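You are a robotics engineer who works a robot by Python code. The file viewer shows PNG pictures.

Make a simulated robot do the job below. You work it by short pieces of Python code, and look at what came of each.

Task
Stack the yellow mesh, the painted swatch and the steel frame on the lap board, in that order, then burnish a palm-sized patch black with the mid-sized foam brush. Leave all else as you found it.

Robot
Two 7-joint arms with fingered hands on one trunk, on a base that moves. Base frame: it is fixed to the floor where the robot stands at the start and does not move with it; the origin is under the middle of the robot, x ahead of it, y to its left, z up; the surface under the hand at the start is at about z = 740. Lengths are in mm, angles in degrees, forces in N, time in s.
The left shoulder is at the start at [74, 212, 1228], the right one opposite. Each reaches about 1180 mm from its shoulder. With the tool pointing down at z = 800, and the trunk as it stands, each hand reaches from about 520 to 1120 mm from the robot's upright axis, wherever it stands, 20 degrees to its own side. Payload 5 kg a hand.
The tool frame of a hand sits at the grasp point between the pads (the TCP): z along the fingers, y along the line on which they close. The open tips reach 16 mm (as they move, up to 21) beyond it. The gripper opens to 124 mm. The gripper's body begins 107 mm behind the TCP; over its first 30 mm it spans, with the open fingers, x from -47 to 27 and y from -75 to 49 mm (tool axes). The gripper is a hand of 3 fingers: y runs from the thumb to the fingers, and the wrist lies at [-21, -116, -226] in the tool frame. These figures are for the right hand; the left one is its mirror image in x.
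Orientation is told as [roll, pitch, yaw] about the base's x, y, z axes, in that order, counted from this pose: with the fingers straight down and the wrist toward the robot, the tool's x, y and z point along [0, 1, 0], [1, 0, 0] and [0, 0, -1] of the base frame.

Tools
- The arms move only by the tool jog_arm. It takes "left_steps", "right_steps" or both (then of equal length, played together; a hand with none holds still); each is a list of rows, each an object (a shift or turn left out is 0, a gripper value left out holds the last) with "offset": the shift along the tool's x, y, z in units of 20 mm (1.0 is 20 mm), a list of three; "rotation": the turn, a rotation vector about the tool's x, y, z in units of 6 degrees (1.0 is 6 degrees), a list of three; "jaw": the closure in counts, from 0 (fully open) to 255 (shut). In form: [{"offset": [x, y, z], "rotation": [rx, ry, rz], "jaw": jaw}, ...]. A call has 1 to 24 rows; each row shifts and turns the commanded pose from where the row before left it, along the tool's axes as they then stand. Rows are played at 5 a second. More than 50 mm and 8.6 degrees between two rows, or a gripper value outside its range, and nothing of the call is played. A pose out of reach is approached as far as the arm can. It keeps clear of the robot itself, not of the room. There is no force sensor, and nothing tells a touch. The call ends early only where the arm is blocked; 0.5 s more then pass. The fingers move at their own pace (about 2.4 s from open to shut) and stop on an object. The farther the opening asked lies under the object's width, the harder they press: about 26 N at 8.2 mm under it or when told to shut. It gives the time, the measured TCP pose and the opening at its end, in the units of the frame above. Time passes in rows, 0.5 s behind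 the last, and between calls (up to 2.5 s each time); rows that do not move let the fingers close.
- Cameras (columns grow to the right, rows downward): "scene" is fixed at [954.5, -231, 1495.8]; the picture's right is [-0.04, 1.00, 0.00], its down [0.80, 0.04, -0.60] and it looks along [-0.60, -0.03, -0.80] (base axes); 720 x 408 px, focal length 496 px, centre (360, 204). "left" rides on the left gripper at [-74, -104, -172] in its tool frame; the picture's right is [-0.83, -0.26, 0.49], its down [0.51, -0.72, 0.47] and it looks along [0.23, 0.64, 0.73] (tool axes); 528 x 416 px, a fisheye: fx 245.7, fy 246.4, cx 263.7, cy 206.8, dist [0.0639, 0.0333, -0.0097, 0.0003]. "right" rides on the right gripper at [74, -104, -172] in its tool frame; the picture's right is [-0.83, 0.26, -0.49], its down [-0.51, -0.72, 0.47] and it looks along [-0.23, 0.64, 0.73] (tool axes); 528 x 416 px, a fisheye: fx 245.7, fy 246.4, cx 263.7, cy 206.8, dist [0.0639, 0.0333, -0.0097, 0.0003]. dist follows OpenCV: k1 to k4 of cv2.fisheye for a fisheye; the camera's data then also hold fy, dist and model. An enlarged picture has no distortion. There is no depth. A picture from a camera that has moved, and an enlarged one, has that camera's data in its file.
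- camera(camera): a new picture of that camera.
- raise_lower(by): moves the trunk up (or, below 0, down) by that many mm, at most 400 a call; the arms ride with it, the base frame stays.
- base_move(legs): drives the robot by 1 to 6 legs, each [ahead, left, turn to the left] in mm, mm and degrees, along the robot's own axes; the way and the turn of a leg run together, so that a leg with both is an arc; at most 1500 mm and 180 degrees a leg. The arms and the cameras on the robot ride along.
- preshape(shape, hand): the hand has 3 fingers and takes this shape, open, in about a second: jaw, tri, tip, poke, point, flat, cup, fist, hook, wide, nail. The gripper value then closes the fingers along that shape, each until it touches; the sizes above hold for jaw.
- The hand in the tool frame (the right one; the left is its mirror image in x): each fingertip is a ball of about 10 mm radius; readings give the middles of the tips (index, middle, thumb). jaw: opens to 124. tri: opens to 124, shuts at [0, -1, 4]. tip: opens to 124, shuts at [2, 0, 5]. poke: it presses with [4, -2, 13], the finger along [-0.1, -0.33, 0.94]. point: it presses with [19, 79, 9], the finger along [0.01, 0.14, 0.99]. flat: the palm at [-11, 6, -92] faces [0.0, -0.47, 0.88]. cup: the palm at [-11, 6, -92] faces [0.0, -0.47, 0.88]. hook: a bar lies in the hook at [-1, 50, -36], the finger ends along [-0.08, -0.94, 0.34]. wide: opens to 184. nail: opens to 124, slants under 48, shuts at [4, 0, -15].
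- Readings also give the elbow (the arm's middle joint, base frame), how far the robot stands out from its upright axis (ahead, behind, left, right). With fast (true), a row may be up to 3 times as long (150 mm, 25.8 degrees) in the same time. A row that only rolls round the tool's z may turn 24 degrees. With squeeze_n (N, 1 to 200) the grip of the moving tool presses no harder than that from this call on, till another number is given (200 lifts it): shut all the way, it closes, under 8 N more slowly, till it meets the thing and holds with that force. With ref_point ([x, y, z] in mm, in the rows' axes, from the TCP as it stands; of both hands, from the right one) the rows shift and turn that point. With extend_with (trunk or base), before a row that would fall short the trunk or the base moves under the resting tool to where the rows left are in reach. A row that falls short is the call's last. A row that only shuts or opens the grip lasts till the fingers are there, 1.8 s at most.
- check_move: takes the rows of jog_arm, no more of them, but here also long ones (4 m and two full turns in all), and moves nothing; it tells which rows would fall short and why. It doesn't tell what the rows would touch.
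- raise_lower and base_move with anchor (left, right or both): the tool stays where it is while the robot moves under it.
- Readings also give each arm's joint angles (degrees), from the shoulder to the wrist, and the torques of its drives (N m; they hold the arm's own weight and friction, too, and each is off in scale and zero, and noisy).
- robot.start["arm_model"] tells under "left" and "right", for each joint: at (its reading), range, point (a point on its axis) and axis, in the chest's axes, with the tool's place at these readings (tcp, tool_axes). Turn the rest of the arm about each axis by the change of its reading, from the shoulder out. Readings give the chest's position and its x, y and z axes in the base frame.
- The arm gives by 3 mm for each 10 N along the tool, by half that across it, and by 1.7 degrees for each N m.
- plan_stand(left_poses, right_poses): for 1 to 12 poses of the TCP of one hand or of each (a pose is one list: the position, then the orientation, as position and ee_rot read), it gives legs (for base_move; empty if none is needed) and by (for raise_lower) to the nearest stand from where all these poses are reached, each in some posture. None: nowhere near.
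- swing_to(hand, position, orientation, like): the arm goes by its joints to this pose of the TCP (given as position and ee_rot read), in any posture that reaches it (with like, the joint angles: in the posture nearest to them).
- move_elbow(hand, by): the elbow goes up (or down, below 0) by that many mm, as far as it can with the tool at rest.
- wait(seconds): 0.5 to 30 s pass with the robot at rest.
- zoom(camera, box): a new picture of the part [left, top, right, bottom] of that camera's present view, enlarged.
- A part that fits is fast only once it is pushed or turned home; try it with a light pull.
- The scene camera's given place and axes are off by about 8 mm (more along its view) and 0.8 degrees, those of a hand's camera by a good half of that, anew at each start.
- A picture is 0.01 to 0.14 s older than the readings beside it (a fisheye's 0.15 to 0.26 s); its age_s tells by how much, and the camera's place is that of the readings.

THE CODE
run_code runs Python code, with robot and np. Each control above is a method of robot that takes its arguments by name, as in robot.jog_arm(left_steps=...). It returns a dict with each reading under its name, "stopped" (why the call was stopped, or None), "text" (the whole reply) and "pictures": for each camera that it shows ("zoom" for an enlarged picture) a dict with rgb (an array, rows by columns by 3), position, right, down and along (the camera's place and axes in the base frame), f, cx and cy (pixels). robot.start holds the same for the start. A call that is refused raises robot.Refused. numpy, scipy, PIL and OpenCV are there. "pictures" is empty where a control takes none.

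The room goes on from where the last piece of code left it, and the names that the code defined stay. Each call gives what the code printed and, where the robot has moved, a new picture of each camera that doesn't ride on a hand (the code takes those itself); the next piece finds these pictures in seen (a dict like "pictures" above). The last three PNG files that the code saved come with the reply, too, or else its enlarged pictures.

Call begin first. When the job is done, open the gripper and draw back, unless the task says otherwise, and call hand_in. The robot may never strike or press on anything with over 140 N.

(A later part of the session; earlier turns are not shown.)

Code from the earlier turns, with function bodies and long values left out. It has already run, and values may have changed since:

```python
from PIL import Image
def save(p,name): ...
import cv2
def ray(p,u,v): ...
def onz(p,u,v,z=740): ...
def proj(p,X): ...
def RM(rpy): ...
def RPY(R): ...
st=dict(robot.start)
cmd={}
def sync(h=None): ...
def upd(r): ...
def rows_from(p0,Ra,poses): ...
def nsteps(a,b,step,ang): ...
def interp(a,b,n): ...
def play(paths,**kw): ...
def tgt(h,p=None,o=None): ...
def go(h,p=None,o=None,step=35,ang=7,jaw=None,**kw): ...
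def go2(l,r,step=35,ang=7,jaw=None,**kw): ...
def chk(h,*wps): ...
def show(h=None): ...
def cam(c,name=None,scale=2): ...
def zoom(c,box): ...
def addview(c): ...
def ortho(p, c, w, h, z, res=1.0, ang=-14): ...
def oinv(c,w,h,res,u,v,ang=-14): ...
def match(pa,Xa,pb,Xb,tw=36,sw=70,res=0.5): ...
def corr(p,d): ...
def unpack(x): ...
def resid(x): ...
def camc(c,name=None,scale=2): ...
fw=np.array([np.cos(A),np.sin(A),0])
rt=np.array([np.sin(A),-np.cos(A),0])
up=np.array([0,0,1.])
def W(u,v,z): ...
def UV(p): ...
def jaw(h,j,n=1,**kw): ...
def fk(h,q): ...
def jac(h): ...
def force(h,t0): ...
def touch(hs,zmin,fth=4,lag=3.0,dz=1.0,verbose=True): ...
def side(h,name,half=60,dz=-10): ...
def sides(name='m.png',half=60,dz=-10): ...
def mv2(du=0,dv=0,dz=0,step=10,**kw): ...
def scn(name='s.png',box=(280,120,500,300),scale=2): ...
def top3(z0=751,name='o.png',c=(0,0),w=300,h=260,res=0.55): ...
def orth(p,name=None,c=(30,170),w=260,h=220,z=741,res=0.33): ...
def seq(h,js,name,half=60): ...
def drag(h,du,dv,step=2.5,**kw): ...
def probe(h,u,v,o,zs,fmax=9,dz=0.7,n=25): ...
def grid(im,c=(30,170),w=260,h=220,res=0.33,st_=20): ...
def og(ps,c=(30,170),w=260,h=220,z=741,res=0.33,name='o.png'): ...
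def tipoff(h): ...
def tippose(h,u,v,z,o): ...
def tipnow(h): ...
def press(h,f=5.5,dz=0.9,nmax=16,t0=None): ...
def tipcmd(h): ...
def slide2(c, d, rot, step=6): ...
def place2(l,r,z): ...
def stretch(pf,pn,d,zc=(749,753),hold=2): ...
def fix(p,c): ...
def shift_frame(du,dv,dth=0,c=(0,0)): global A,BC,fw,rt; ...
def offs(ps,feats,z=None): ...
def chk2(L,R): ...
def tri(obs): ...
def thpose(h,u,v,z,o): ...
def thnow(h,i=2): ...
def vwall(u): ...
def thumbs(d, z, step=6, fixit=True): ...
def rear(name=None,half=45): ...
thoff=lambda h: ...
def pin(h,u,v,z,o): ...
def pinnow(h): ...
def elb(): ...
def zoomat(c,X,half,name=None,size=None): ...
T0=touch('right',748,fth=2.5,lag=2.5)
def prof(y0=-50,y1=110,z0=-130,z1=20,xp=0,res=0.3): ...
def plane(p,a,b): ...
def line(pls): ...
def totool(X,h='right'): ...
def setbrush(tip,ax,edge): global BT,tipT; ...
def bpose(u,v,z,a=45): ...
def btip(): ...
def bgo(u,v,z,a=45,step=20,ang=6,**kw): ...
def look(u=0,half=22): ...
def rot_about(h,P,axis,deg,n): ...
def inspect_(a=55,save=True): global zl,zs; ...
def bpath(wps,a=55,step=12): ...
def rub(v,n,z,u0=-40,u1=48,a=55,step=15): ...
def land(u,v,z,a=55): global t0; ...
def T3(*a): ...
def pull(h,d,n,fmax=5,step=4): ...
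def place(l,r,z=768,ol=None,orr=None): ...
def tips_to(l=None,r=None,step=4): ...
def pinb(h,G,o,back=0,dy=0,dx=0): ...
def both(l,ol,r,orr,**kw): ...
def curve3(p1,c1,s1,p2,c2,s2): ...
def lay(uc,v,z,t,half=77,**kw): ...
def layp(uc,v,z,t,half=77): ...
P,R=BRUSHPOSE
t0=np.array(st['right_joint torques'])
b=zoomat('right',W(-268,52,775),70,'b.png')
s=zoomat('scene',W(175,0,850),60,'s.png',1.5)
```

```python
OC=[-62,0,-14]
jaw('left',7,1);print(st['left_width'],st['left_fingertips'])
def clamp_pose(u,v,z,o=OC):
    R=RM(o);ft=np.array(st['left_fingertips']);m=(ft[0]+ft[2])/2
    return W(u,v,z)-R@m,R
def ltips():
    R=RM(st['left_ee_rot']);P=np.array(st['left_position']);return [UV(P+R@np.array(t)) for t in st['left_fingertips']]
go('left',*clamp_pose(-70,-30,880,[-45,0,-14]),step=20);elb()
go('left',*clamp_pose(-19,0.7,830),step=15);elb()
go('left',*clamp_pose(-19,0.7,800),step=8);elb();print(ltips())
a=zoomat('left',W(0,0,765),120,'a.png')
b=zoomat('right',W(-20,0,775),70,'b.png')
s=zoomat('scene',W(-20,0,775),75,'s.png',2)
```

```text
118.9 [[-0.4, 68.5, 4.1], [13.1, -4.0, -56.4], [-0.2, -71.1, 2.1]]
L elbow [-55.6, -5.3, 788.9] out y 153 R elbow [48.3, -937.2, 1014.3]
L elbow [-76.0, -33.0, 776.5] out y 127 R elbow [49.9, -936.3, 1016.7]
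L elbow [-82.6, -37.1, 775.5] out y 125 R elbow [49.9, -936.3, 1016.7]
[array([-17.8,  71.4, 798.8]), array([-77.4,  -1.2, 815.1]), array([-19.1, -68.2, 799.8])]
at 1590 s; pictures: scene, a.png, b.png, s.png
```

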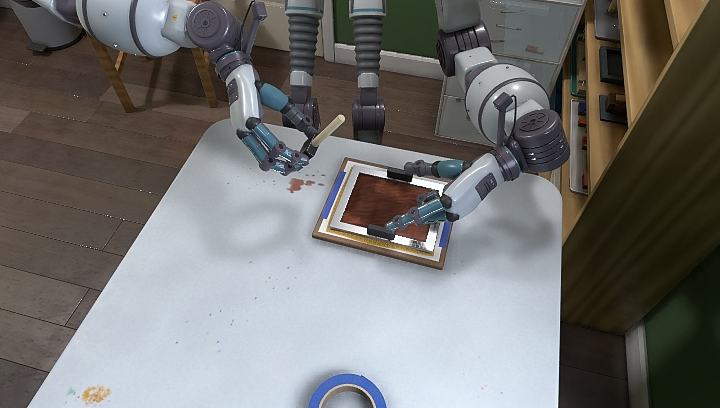

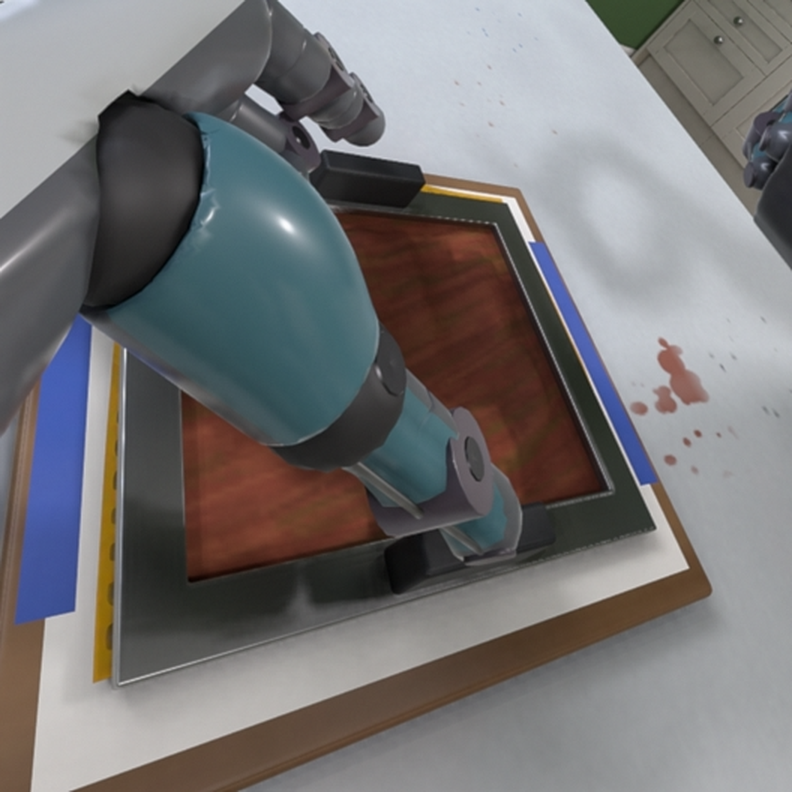

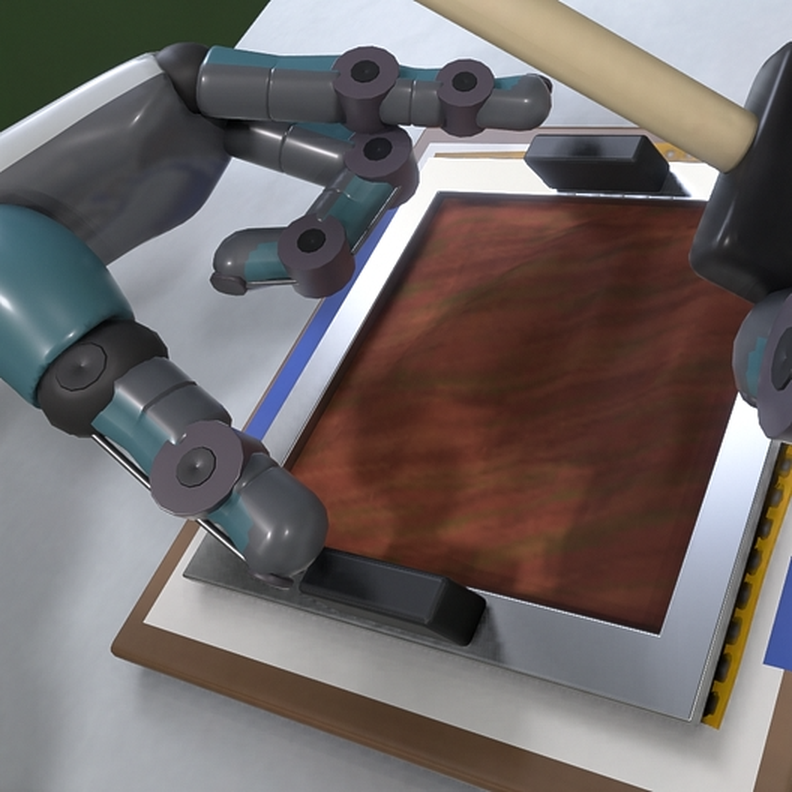

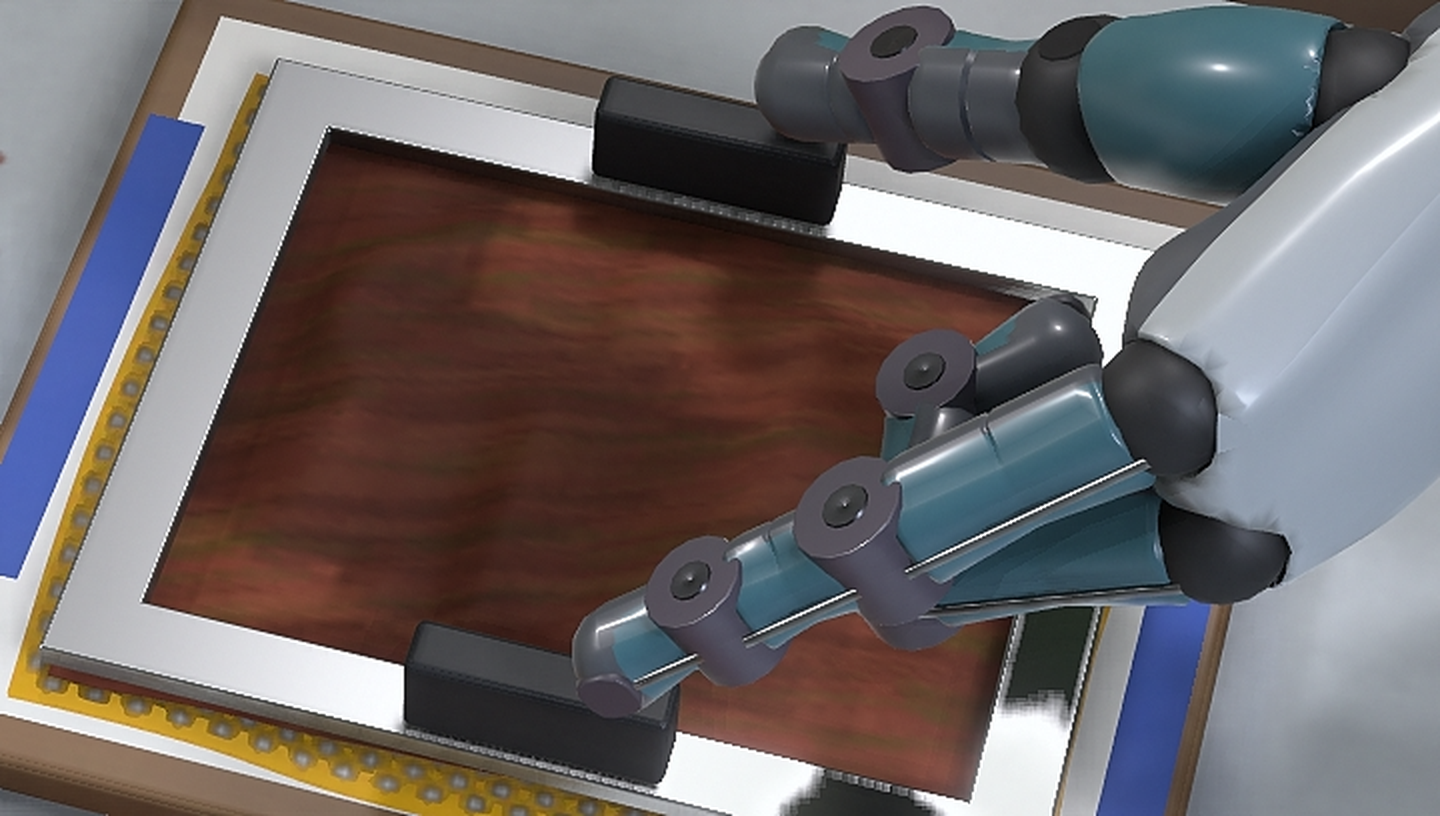

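```python
print('thumb');T3((s,(810,85),2),(b,(281,528),1.5))
print('index');T3((s,(622,660),2),(b,(524,101),1.5))
print('near grip right end: near corner, far corner');T3((s,(606,78),2),(b,(432,608),1.5));T3((s,(598,107),2),(b,(444,576),1.5))
print('far grip right end');T3((s,(420,624),2),(b,(637,158),1.5));T3((s,(409,664),2),(b,(647,137),1.5))
print('far grip left end');T3((s,(667,724),2),(b,(540,136),1.5))
print('window corners');T3((s,(329,128),2),(b,(660,634),1.5));T3((s,(970,800),2),(b,(440,193),1.5))
print(ltips())
```

```text
thumb
[-21.2 -65.2 796.9] [0.6, 0.6]
index
[-20.2  76.2 795.3] [0.7, 0.7]
near grip right end: near corner, far corner
[ 21.6 -71.5 777.7] [0.4, 0.4]
[ 21.1 -63.9 777.6] [0.2, 0.2]
far grip right end
[ 20.7  66.5 776. ] [0.2, 0.2]
[ 20.4  75.3 775.5] [0.3, 0.3]
far grip left end
[-27.9  74.9 775.1] [0.7, 0.7]
window corners
[ 76.6 -60.9 756.5] [0.4, 0.4]
[-83.7  61.4 755. ] [0.2, 0.2]
[array([-17.8,  71.4, 798.8]), array([-77.4,  -1.2, 815.1]), array([-19.1, -68.2, 799.8])]
at 1590 s; pictures: none, as the robot has not moved
```

```python
go('left',cmd['left'][0]+3*rt-3.8*fw-3*up,step=3)
CL_UP=cmd['left']
T0['left']=np.array(st['left_joint torques'])
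for i in range(16):
    go('left',cmd['left'][0]-1.2*up);f=force('left',T0['left']);lt=ltips()
    print(round(cmd['left'][0][2],1),f,lt[0],lt[2])
    if f[2]>13:break
CL_DOWN=cmd['left']
b=zoomat('right',W(-20,0,775),70,'b.png')
s=zoomat('scene',W(-20,0,775),75,'s.png',2)
```

```text
797.0 [-0.   0.1  0.6] [-15.3  68.3 796.1] [-16.7 -71.3 796.9]
795.8 [0.2 0.4 0.3] [-13.8  68.4 795.2] [-15.2 -71.2 796. ]
794.6 [ 0.5 -0.2  0.4] [-13.6  68.  793.1] [-15.  -71.6 793.9]
793.4 [ 0.3 -0.1  0.6] [-14.5  68.6 791.1] [-15.9 -71.  791.9]
792.2 [ 0.6 -0.4  0.2] [-14.3  69.4 791.3] [-15.7 -70.2 792.1]
791.0 [ 0.6 -0.7  1.5] [-15.   67.7 789.1] [-15.4 -72.  791.1]
789.8 [ 1.8 -1.3  3.1] [-14.8  69.1 789. ] [-15.  -71.7 791. ]
788.6 [ 2.  -0.5  5. ] [-13.3  65.9 788.5] [-13.5 -67.2 789.3]
787.4 [ 1.5 -0.2  7.6] [-13.6  68.6 786.9] [-12.8 -65.7 788.6]
786.2 [2.6 0.  7.8] [-12.8  67.  788.2] [-13.7 -67.5 789.9]
785.0 [ 0.5 -0.  10.2] [-13.8  66.8 787.5] [-14.6 -68.1 789.6]
783.8 [ 2.1 -0.1 11.7] [-13.6  66.2 787.3] [-14.  -67.6 789.2]
782.6 [ 0.9  0.9 14.3] [-12.8  65.9 788.6] [-13.4 -68.2 789.7]
at 1598 s; pictures: scene, b.png, s.png
```

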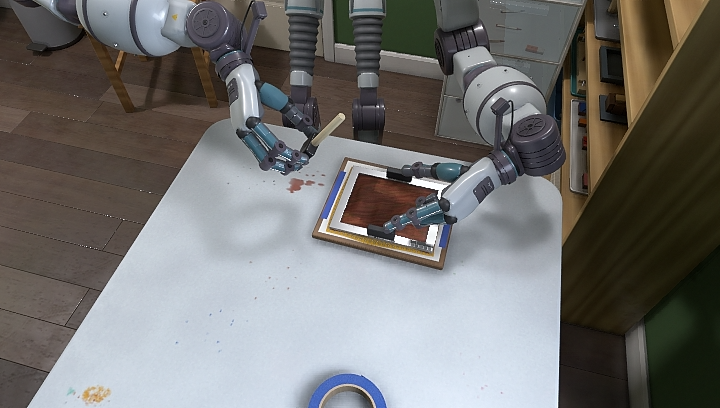

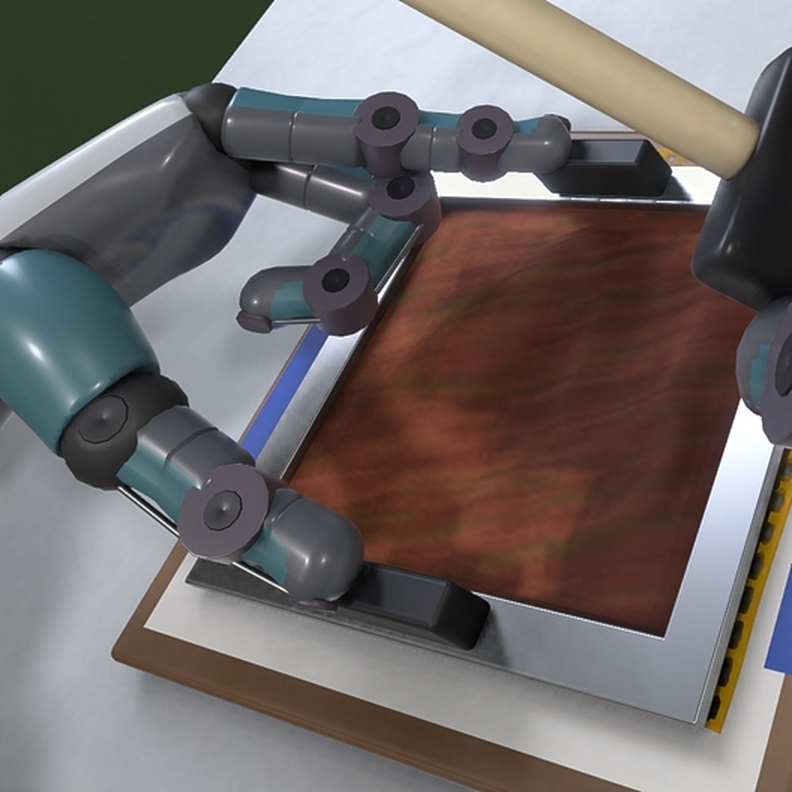

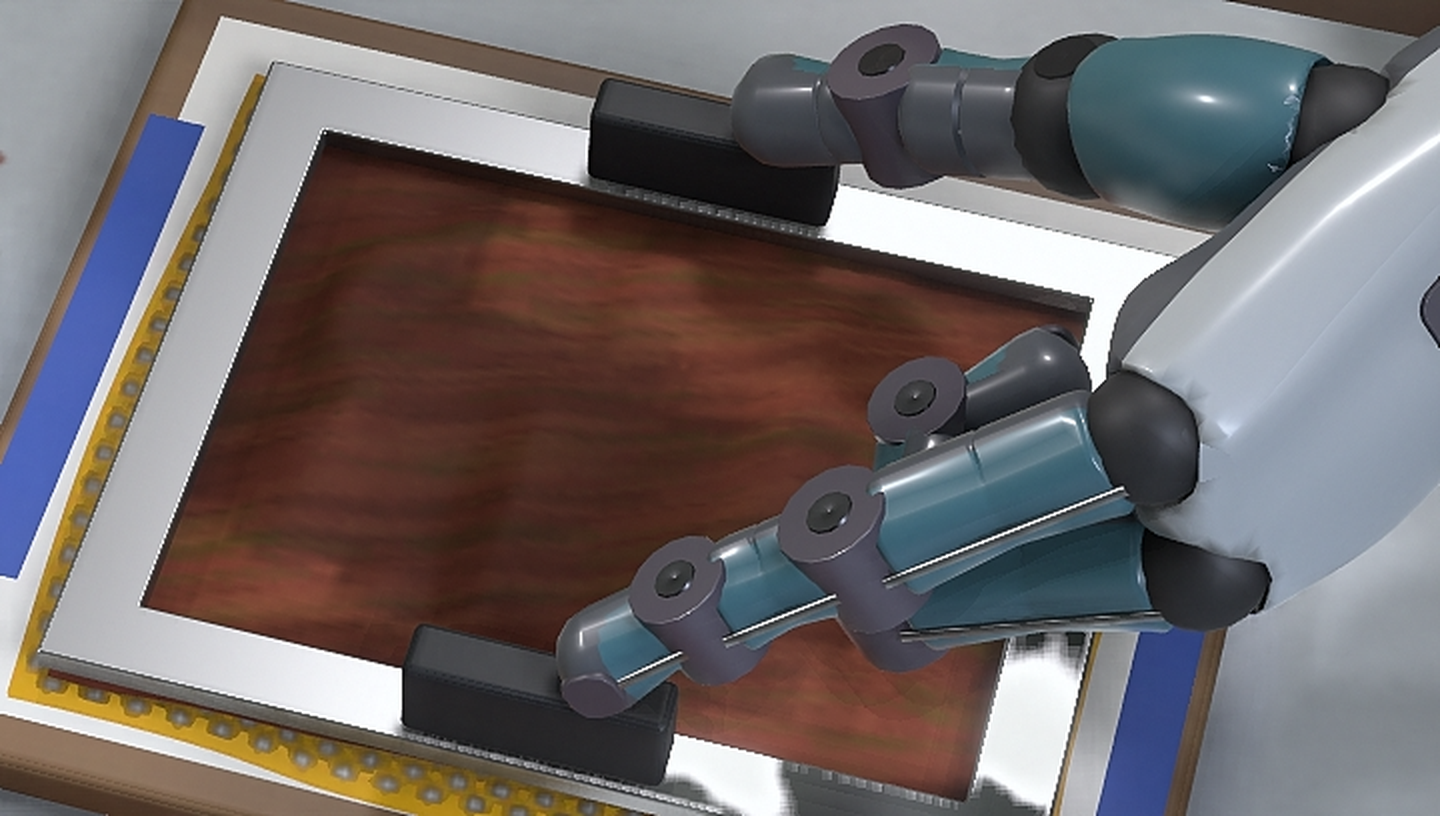

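```python
for v in (-22,0,18):
    t=chk('right',*[bpose(u,v,z,55) for u,z in ((90,800),(64,775),(64,754),(40,754),(25,754),(15,754),(5,754),(-5,754),(-15,754))])
    print(v,t[:330].replace('\n',' | '))
def view():
    return zoomat('scene',W(0,0,756),70),zoomat('left',W(25,0,756),75)
def orth(p,res=0.25): return ortho(p,W(0,0,0),240,200,755,res)
REF=view()
def track(p,ref,pts,half=11,sr=14,res=0.25):
    A=orth(ref).astype(np.float32);B=orth(p).astype(np.float32)
    def feat(I):
        g=np.log(I[...,0]+8)-np.log(I[...,1]+8);g=cv2.GaussianBlur(g,(0,0),2);return g-cv2.GaussianBlur(g,(0,0),16)
    A=feat(A);B=feat(B);out=[]
    for u,v in pts:
        x=int((u+120)/res);y=int((100-v)/res);h=int(half/res);r=int(sr/res)
        x0=max(x-h-r,0);y0=max(y-h-r,0)
        m=cv2.matchTemplate(B[y0:y+h+r,x0:x+h+r],A[y-h:y+h,x-h:x+h],cv2.TM_CCOEFF_NORMED)
        _,mx,_,l=cv2.minMaxLoc(m);out.append(((l[0]+x0-(x-h))*res,-(l[1]+y0-(y-h))*res,round(mx,2)))
    return out
Image.fromarray(np.hstack([orth(REF[0],0.35),orth(REF[1],0.35)])).save('o.png')
```

```text
-22 every row is in reach | right fingertips at the last pose, as now bent (base frame): [[412.0, -167.0, 799.0], [410.0, -181.0, 779.0], [348.0, -158.0, 792.0]]
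0 every row is in reach | right fingertips at the last pose, as now bent (base frame): [[433.0, -172.0, 799.0], [431.0, -186.0, 779.0], [370.0, -163.0, 792.0]]
18 every row is in reach | right fingertips at the last pose, as now bent (base frame): [[451.0, -176.0, 799.0], [448.0, -191.0, 779.0], [387.0, -168.0, 792.0]]
at 1598 s; pictures: scene, o.png
```

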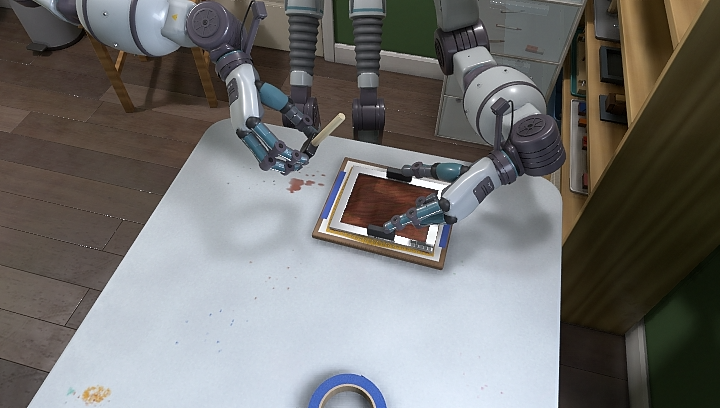

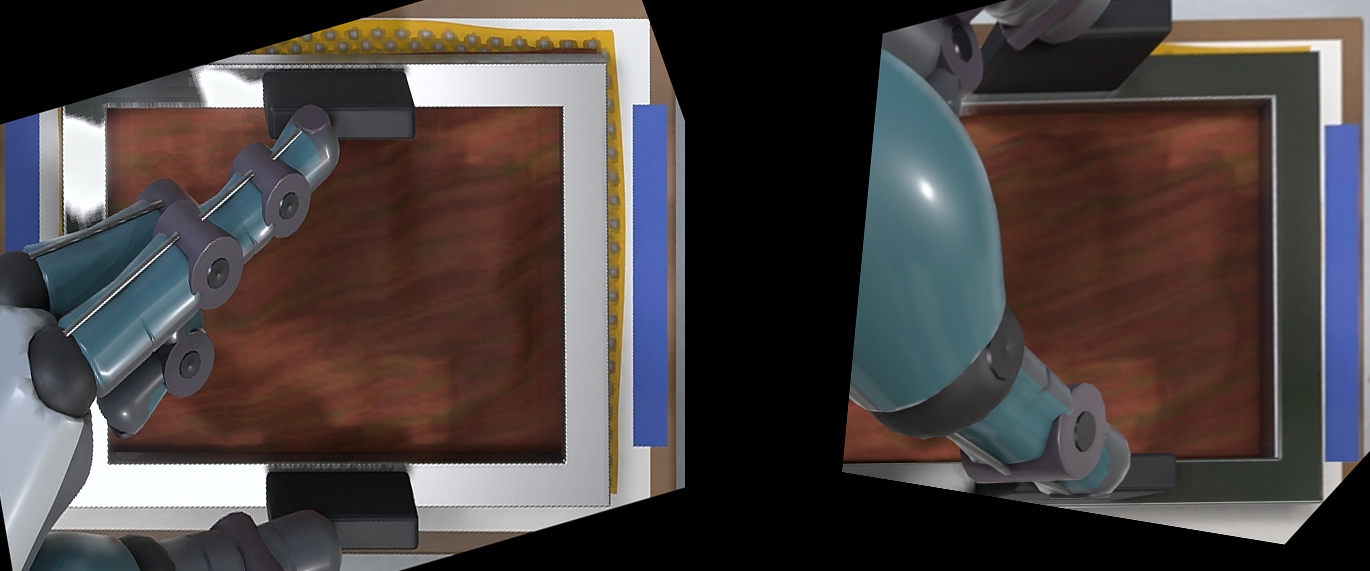

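```python
bgo(110,-5,810,55,step=15);bgo(64,-5,790,55,step=12);bgo(64,-5,768,55,step=6);bgo(64,-5,762,55,step=3)
t0=np.array(st['right_joint torques'])
for z in (760,758,756.5,755,754,753,752,751):
    bgo(64,-5,z,55);f=force('right',t0);print(z,btip(),f)
    if f[2]>2.6 and btip()[2]-z>0.8:break
ZB=z
a=zoomat('left',W(55,-5,760),45,'a.png')
s=zoomat('scene',W(40,0,775),60,'s.png',2);print(force('left',T0['left']))
```

```text
760 [ 64.5  -2.6 760.2] [ 1.7  2.3 -1.2]
758 [ 64.   -2.3 757.5] [-0.2  0.7 -0.3]
756.5 [ 65.9  -2.3 756.5] [ 0.3  0.7 -0.4]
755 [ 64.7  -3.6 755.1] [-0.   1.2  0. ]
754 [ 64.9  -3.3 754.8] [ 0.5  2.1 -0.3]
753 [ 64.9  -3.6 754.2] [0.9 2.4 1.4]
752 [ 65.8  -4.3 752.5] [1.4 2.6 0.9]
751 [ 65.6  -4.1 752. ] [-0.8  0.5  3. ]
[ 2.2 -0.4 12.7]
at 1608 s; pictures: scene, a.png, s.png
```

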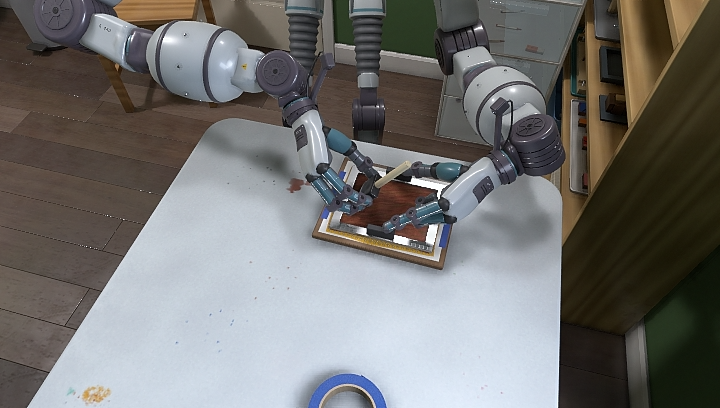

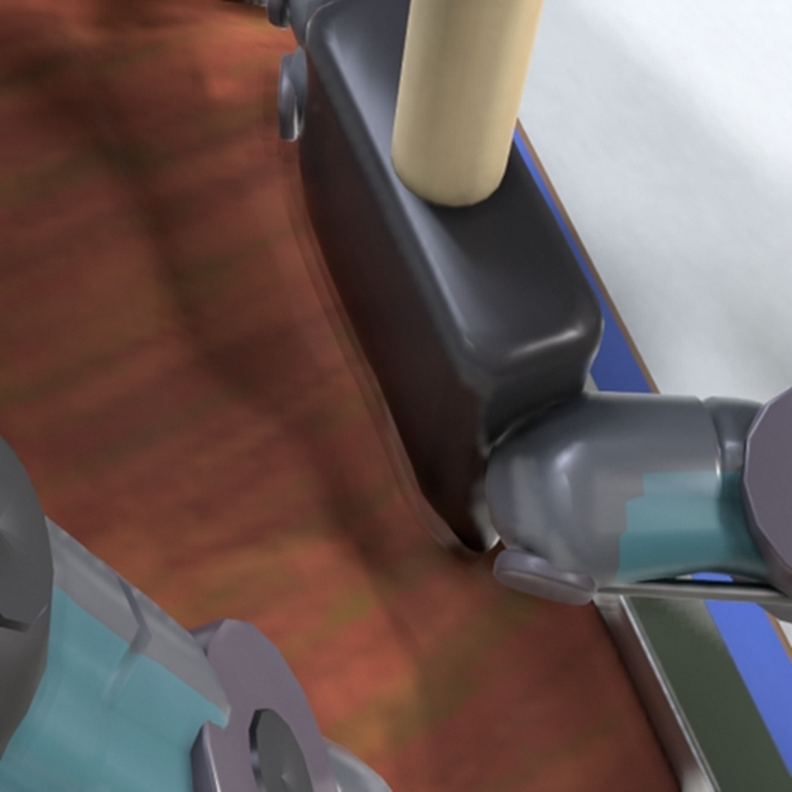

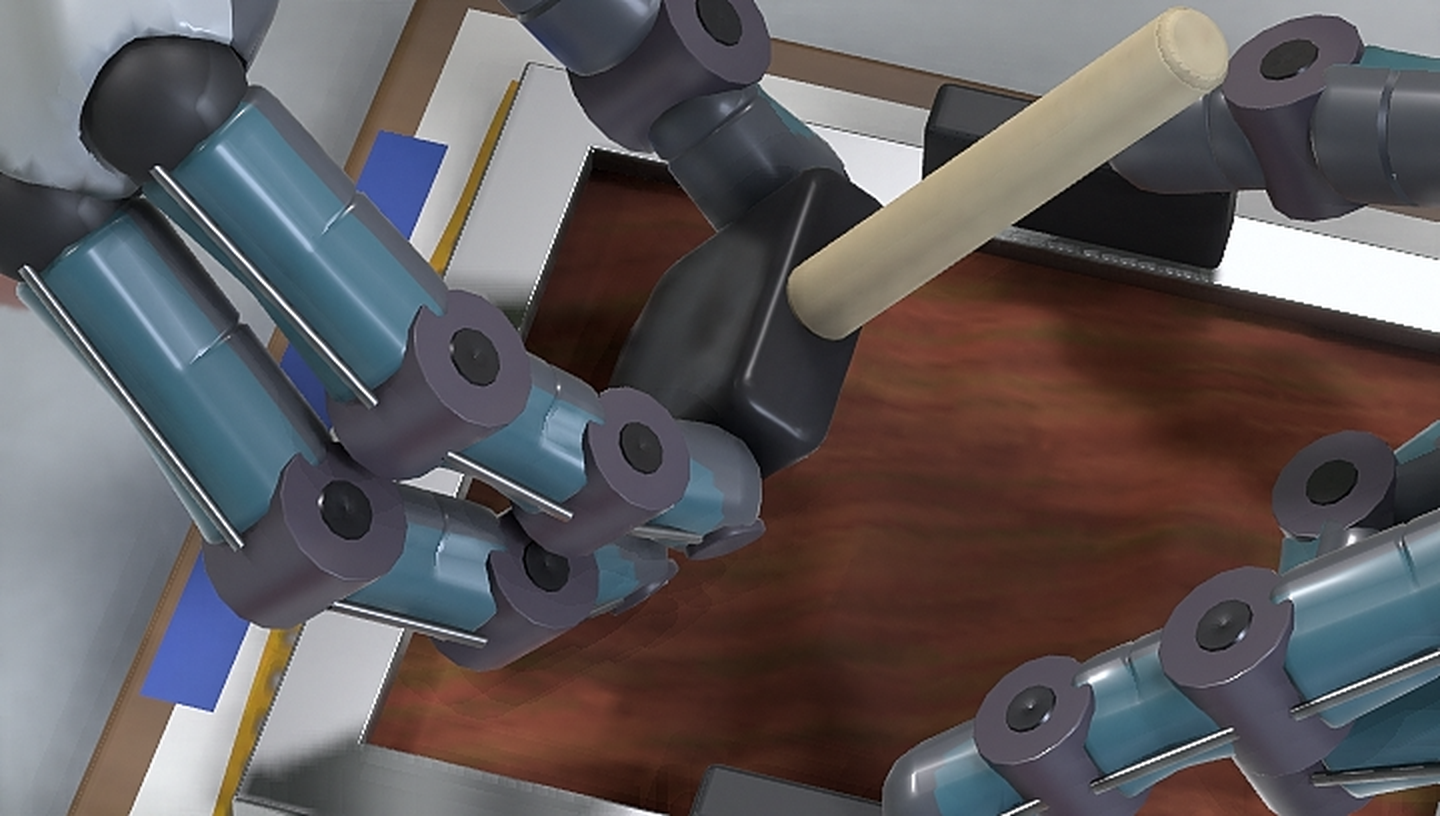

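```python
def fuvz(h,t):
    f=force(h,t);return np.array([f@rt,f@fw,f[2]])
for u in (58,51,44):
    bpath([(u,-5,751.3)],step=4);print(btip(),fuvz('right',t0))
def away():
    t=btip();bgo(t[0],t[1],772,55,step=7);bgo(max(t[0],50)+10,t[1],800,55,step=20);bgo(175,0,830,55,step=35)
PTS=[(60,-40),(60,-5),(60,40),(35,-35),(35,0),(35,35),(8,-30),(8,10)]
def look():
    global V
    V=view()
    print('scene',track(V[0],REF[0],PTS));print('left ',track(V[1],REF[1],PTS))
    Image.fromarray(np.hstack([grid(orth(V[0],0.35),(0,0),240,200,0.35),grid(orth(V[1],0.35),(0,0),240,200,0.35)])).save('o.png')
    Image.fromarray(V[0]['rgb']).resize((1440,816),Image.LANCZOS).save('s.png')
away();look();print(st['right_width'],force('left',T0['left']))
```

```text
[ 58.2  -3.8 751. ] [-0.8 -0.1  1.6]
[ 51.   -3.6 752.2] [-1.5 -0.2  1.7]
[ 43.9  -3.5 752.1] [ 1.6 -1.   2.7]
scene [(-0.25, 0.0, 0.78), (1.5, -0.25, 0.55), (0.25, -0.25, 0.89), (-5.25, -1.0, 0.8), (0.75, -13.25, 0.45), (0.25, -0.25, 0.49), (0.5, 0.0, 0.98), (0.25, -0.25, 0.94)]
left  [(0.0, 0.25, 0.93), (0.25, 0.0, 0.86), (1.25, 0.75, 0.94), (2.0, 0.25, 0.97), (1.25, 0.25, 0.93), (0.75, 0.25, 0.95), (1.75, 0.0, 0.99), (0.75, 0.0, 0.94)]
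42.2 [ 0.9 -1.3 13.4]
at 1613 s; pictures: scene, o.png, s.png
```

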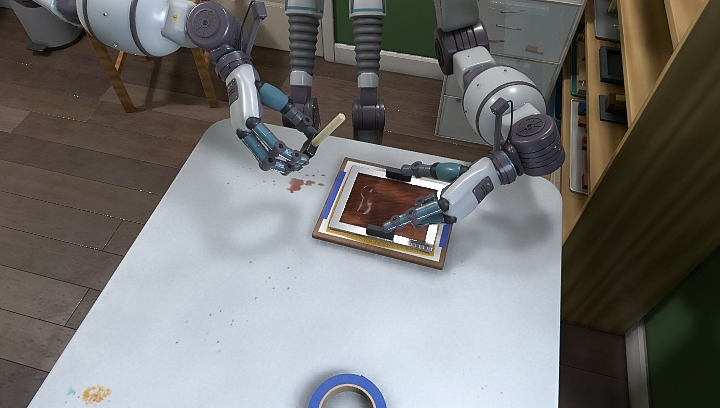

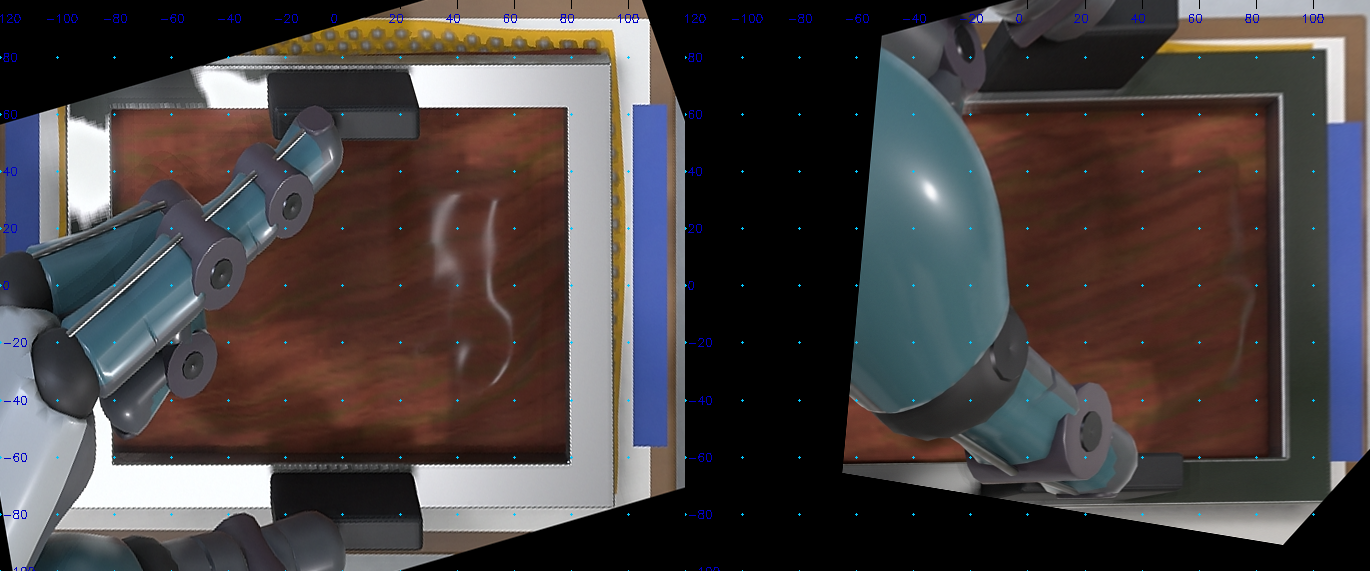

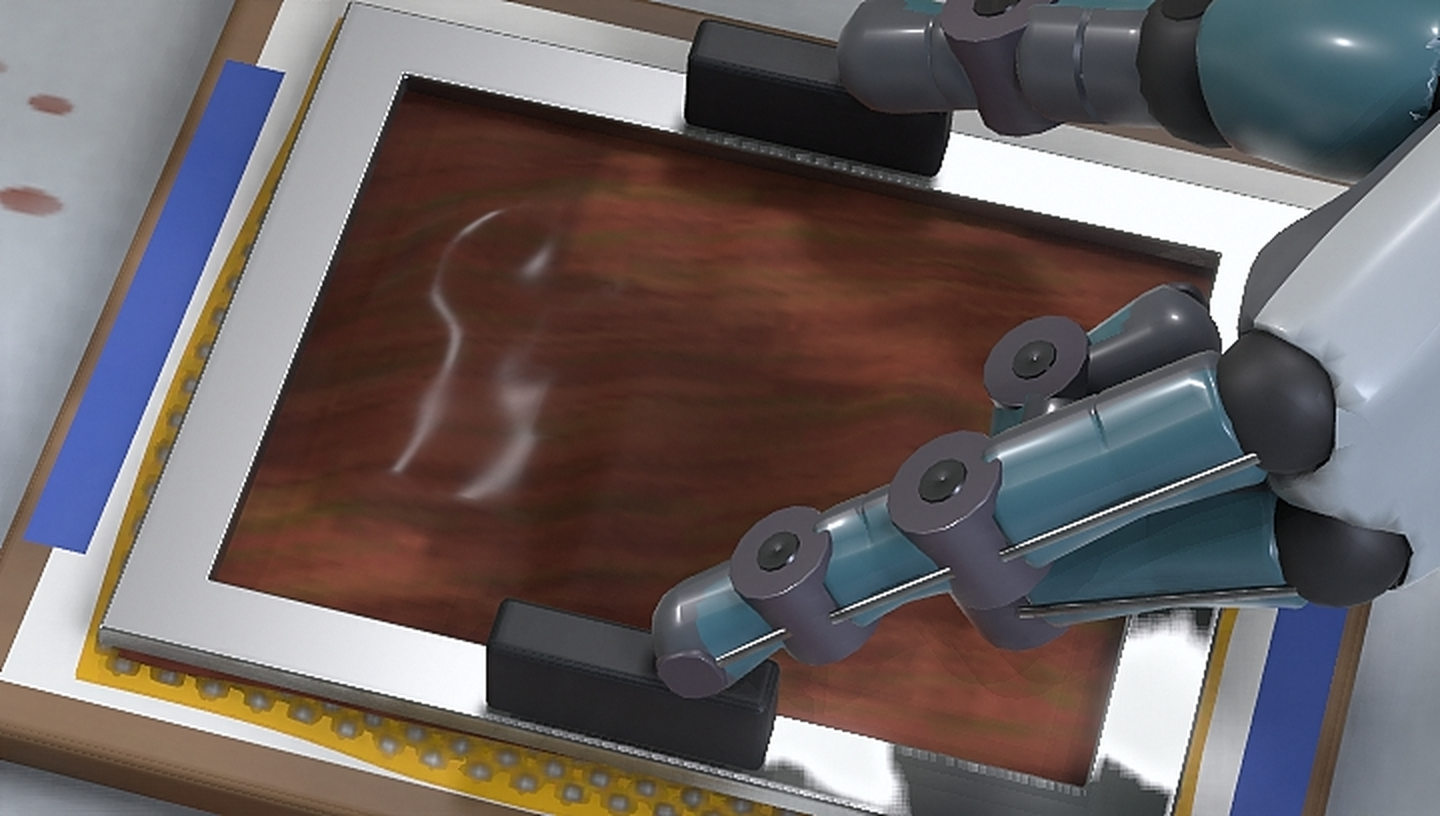

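```python
def ratio(p,ref,name='r.png'):
    A=cv2.GaussianBlur(orth(ref,0.35).astype(np.float32),(0,0),3);B=cv2.GaussianBlur(orth(p,0.35).astype(np.float32),(0,0),3)
    r=(B[...,0]-B[...,2]+2)/(A[...,0]-A[...,2]+2)
    im=cv2.applyColorMap(np.clip(r/1.25*255,0,255).astype(np.uint8),cv2.COLORMAP_JET)[...,::-1]
    return grid(np.ascontiguousarray(im),(0,0),240,200,0.35),r
r0=ratio(V[0],REF[0]);r1=ratio(V[1],REF[1])
Image.fromarray(np.hstack([r0[0],r1[0]])).save('r.png')
def samp(M,res=0.35,us=range(-70,80,10),vs=range(50,-60,-10),fmt='%5.2f'):
    print('     '+''.join('%5d'%u for u in us))
    for v in vs: print('%5d'%v+''.join(fmt%M[int((100-v)/res),int((u+120)/res)] for u in us))
samp(r0[1],us=range(10,80,5))
b=zoomat('right',W(30,0,756),50,'b.png')
```

```text
code243:3: RuntimeWarning: divide by zero encountered in divide
  r=(B[...,0]-B[...,2]+2)/(A[...,0]-A[...,2]+2)
        10   15   20   25   30   35   40   45   50   55   60   65   70   75
   50 0.87 0.88 0.87 0.81 0.98 0.96 0.99 0.99 1.00 1.01 1.01 0.98 1.03 1.27
   40 1.05 1.00 1.00 1.00 1.00 1.01 1.02 1.03 1.05 1.04 0.98 0.97 1.02 1.28
   30 1.00 0.99 1.01 0.97 0.93 0.64 0.69 1.08 1.02 0.88 0.96 0.96 1.04 1.29
   20 1.00 0.99 1.01 0.98 0.83 0.55 0.96 1.00 0.67 0.96 0.99 1.00 1.03 1.25
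   10 0.99 0.99 1.01 1.01 0.94 0.54 0.75 0.92 0.66 0.93 0.99 0.94 1.02 1.22
    0 1.00 1.00 1.00 1.01 0.96 0.86 0.72 1.01 0.70 1.00 1.04 1.06 1.12 1.18
  -10 0.99 0.99 1.01 1.01 1.00 1.00 1.04 1.09 1.07 0.73 0.91 1.08 0.95 1.21
  -20 0.99 1.00 1.00 0.98 0.93 0.93 0.76 0.86 1.07 1.06 0.96 0.91 1.01 1.18
  -30 1.02 1.00 0.99 0.98 0.98 0.97 0.80 1.05 1.07 0.71 0.97 0.91 1.03 1.16
  -40 1.00 1.00 0.99 1.00 1.01 1.01 0.96 0.98 1.01 1.00 1.01 1.01 1.04 1.14
  -50 1.03 1.01 1.00 0.96 1.00 1.02 0.99 1.01 1.01 1.00 0.99 0.99 1.04 1.13
at 1613 s; pictures: r.png, b.png
```

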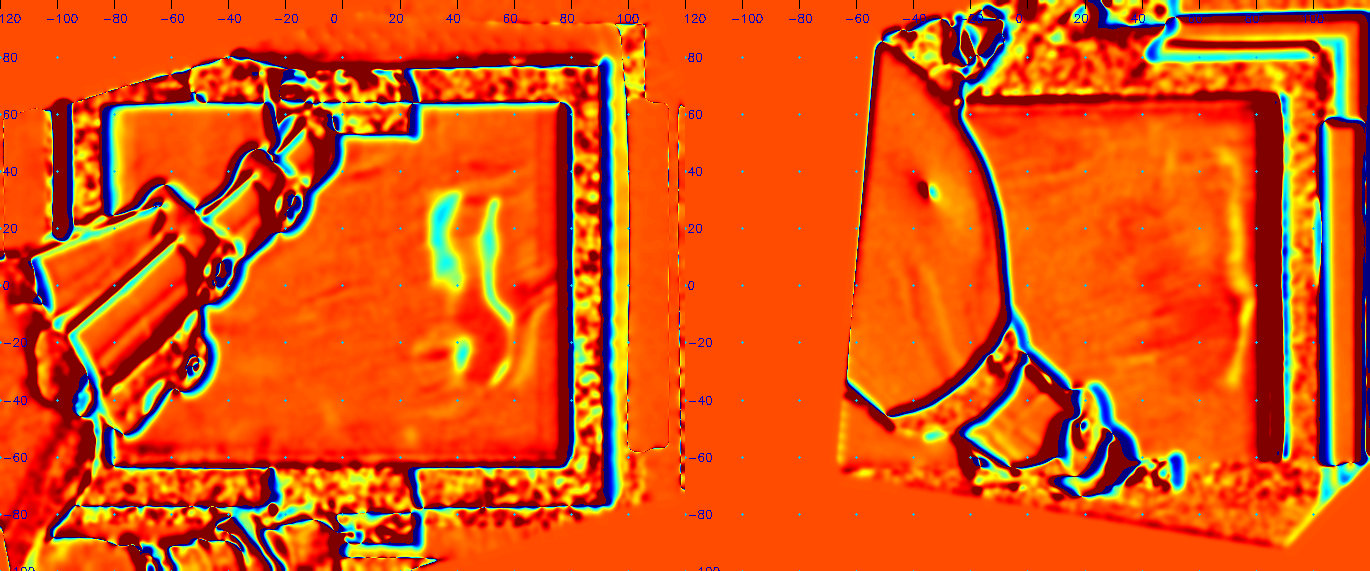

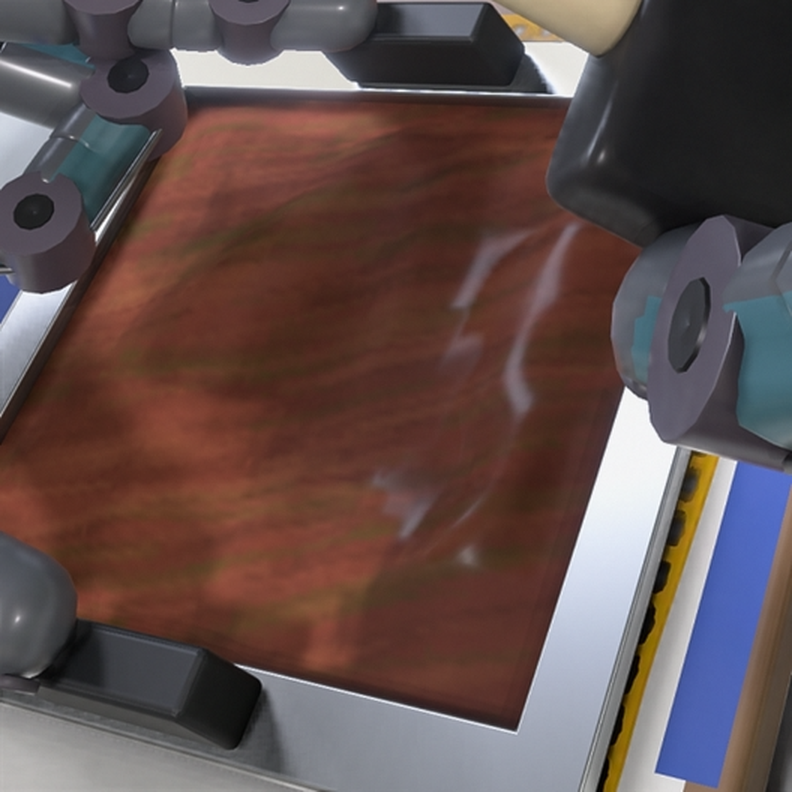

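```python
def strokes(v,n,z,u0=64,u1=24,step=9,zr=766):
    wp=[]
    for i in range(n):
        ps=[];cur=cmd['right']
        for w,stp in (((u0,v,zr),20),((u0,v,758),8),((u0-2,v,z),4),((u1,v,z),step),((u1-1,v,zr),8)):
            b=bpose(*w,55);ps+=interp(cur,b,nsteps(cur,b,stp,6));cur=b
        if not play({'right':ps}): return False
        if st['right_width']<39: print('grip?',st['right_width']);return False
    print('lane',v,'x',n,'tip',btip(),'w',st['right_width'],'clamp',fuvz('left',T0['left']));return True
def enter(v,u0=64):
    bgo(100,v,805,55,step=30);bgo(u0,v,780,55,step=15)
V1=V
enter(-10);strokes(-10,1,750.5);away();look();V2=V;samp(ratio(V[0],REF[0])[1],us=range(5,80,5))
enter(-10);strokes(-10,2,750.5);away();look();samp(ratio(V[0],REF[0])[1],us=range(5,80,5))
```

```text
lane -10 x 1 tip [ 22.6  -9.1 765.2] w 42.8 clamp [ 2.2  1.9 12.3]
scene [(3.5, 2.5, 0.69), (-0.75, 14.0, 0.4), (0.5, 0.75, 0.84), (-1.0, 0.5, 0.69), (14.0, 3.25, 0.46), (-0.25, -0.25, 0.6), (-2.0, -0.5, 0.61), (-0.75, 0.0, 0.56)]
left  [(-0.75, 0.0, 0.93), (-4.0, -1.0, 0.95), (-0.5, -0.5, 0.97), (2.0, 1.0, 0.96), (-2.25, 0.0, 0.8), (0.25, 0.0, 0.95), (1.75, 0.0, 0.99), (0.25, 0.0, 0.89)]
         5   10   15   20   25   30   35   40   45   50   55   60   65   70   75
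   50 0.89 0.88 0.88 0.87 0.80 0.98 0.95 0.98 0.98 0.98 0.99 1.00 1.02 1.04 1.30
   40 1.02 1.02 1.01 0.99 1.01 0.99 1.01 1.01 1.00 0.99 0.99 1.05 1.04 1.05 1.30
   30 1.01 0.99 0.98 1.00 0.98 0.96 0.83 0.46 0.56 0.59 1.08 1.07 1.03 1.04 1.33
   20 1.00 1.00 0.85 0.97 1.02 0.86 0.51 0.43 0.48 0.71 0.92 0.96 1.09 1.09 1.28
   10 0.96 0.99 0.87 0.96 1.01 0.80 0.82 0.81 0.73 0.78 0.89 0.89 1.05 1.05 1.26
    0 0.97 1.02 1.01 0.92 0.98 0.99 1.00 0.77 0.54 0.74 1.00 1.01 1.09 1.14 1.23
  -10 0.99 1.04 1.04 1.02 0.98 0.86 0.88 1.01 0.93 0.90 0.62 0.63 1.12 1.05 1.24
  -20 0.96 0.75 0.77 0.81 0.95 0.95 0.91 0.88 0.56 0.81 0.84 1.01 1.05 1.06 1.20
  -30 0.99 0.93 0.73 0.57 0.52 0.72 0.77 0.83 1.01 1.05 1.09 1.05 1.01 1.04 1.18
  -40 0.97 0.94 0.93 0.90 0.81 0.86 0.85 0.87 0.91 1.04 1.06 1.03 1.02 1.03 1.15
  -50 1.03 1.02 1.01 0.99 0.95 1.00 0.99 1.00 1.00 1.02 1.01 1.00 0.98 1.03 1.13
lane -10 x 2 tip [ 24.6  -9.2 766.3] w 42.8 clamp [ 1.2  2.4 12.1]
scene [(5.5, 4.25, 0.62), (8.0, -14.0, 0.46), (0.75, 0.75, 0.83), (-4.5, 0.5, 0.7), (14.0, 3.25, 0.43), (-0.5, 0.25, 0.59), (-1.25, -0.25, 0.65), (-1.25, 0.25, 0.55)]
left  [(-2.5, 1.5, 0.94), (-5.5, 0.5, 0.94), (-1.25, 0.75, 0.97), (2.0, 3.0, 0.9), (-4.25, 1.5, 0.69), (-0.75, 1.5, 0.93), (1.75, 1.5, 0.98), (-0.5, 1.75, 0.82)]
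         5   10   15   20   25   30   35   40   45   50   55   60   65   70   75
   50 0.83 0.81 0.81 0.80 0.70 0.98 0.96 0.98 0.98 0.98 0.99 1.01 1.03 1.08 1.36
   40 1.04 1.04 1.02 0.98 0.99 1.00 1.00 1.01 1.00 0.99 0.98 1.05 1.05 1.09 1.38
   30 1.01 1.00 0.99 1.00 1.02 0.97 0.74 0.43 0.63 0.59 1.06 1.06 1.01 1.07 1.38
   20 1.02 1.02 0.87 0.95 1.05 0.73 0.45 0.40 0.50 0.75 0.92 0.97 1.09 1.12 1.34
   10 0.98 1.00 0.94 0.95 1.02 0.82 0.84 0.79 0.69 0.76 0.89 0.88 1.06 1.08 1.35
    0 0.97 0.99 1.01 0.88 0.97 0.96 0.93 0.64 0.54 0.83 1.05 1.00 1.10 1.13 1.30
  -10 1.00 0.99 1.00 1.00 0.94 0.83 0.90 1.05 0.92 0.88 0.51 0.89 1.11 1.08 1.29
  -20 0.94 1.02 0.93 0.95 0.78 0.78 0.86 0.78 0.47 0.84 0.64 1.05 1.06 1.09 1.27
  -30 0.97 0.93 0.72 0.34 0.58 0.63 0.69 0.61 0.86 0.69 1.17 1.04 1.01 1.07 1.22
  -40 0.98 0.95 0.94 0.86 0.86 0.90 0.83 0.68 0.94 1.04 1.05 1.01 1.02 1.05 1.20
  -50 1.03 1.03 1.04 1.02 0.94 0.97 0.99 1.01 1.01 1.02 1.04 0.99 0.99 1.08 1.17
at 1631 s; pictures: scene, o.png, s.png
```

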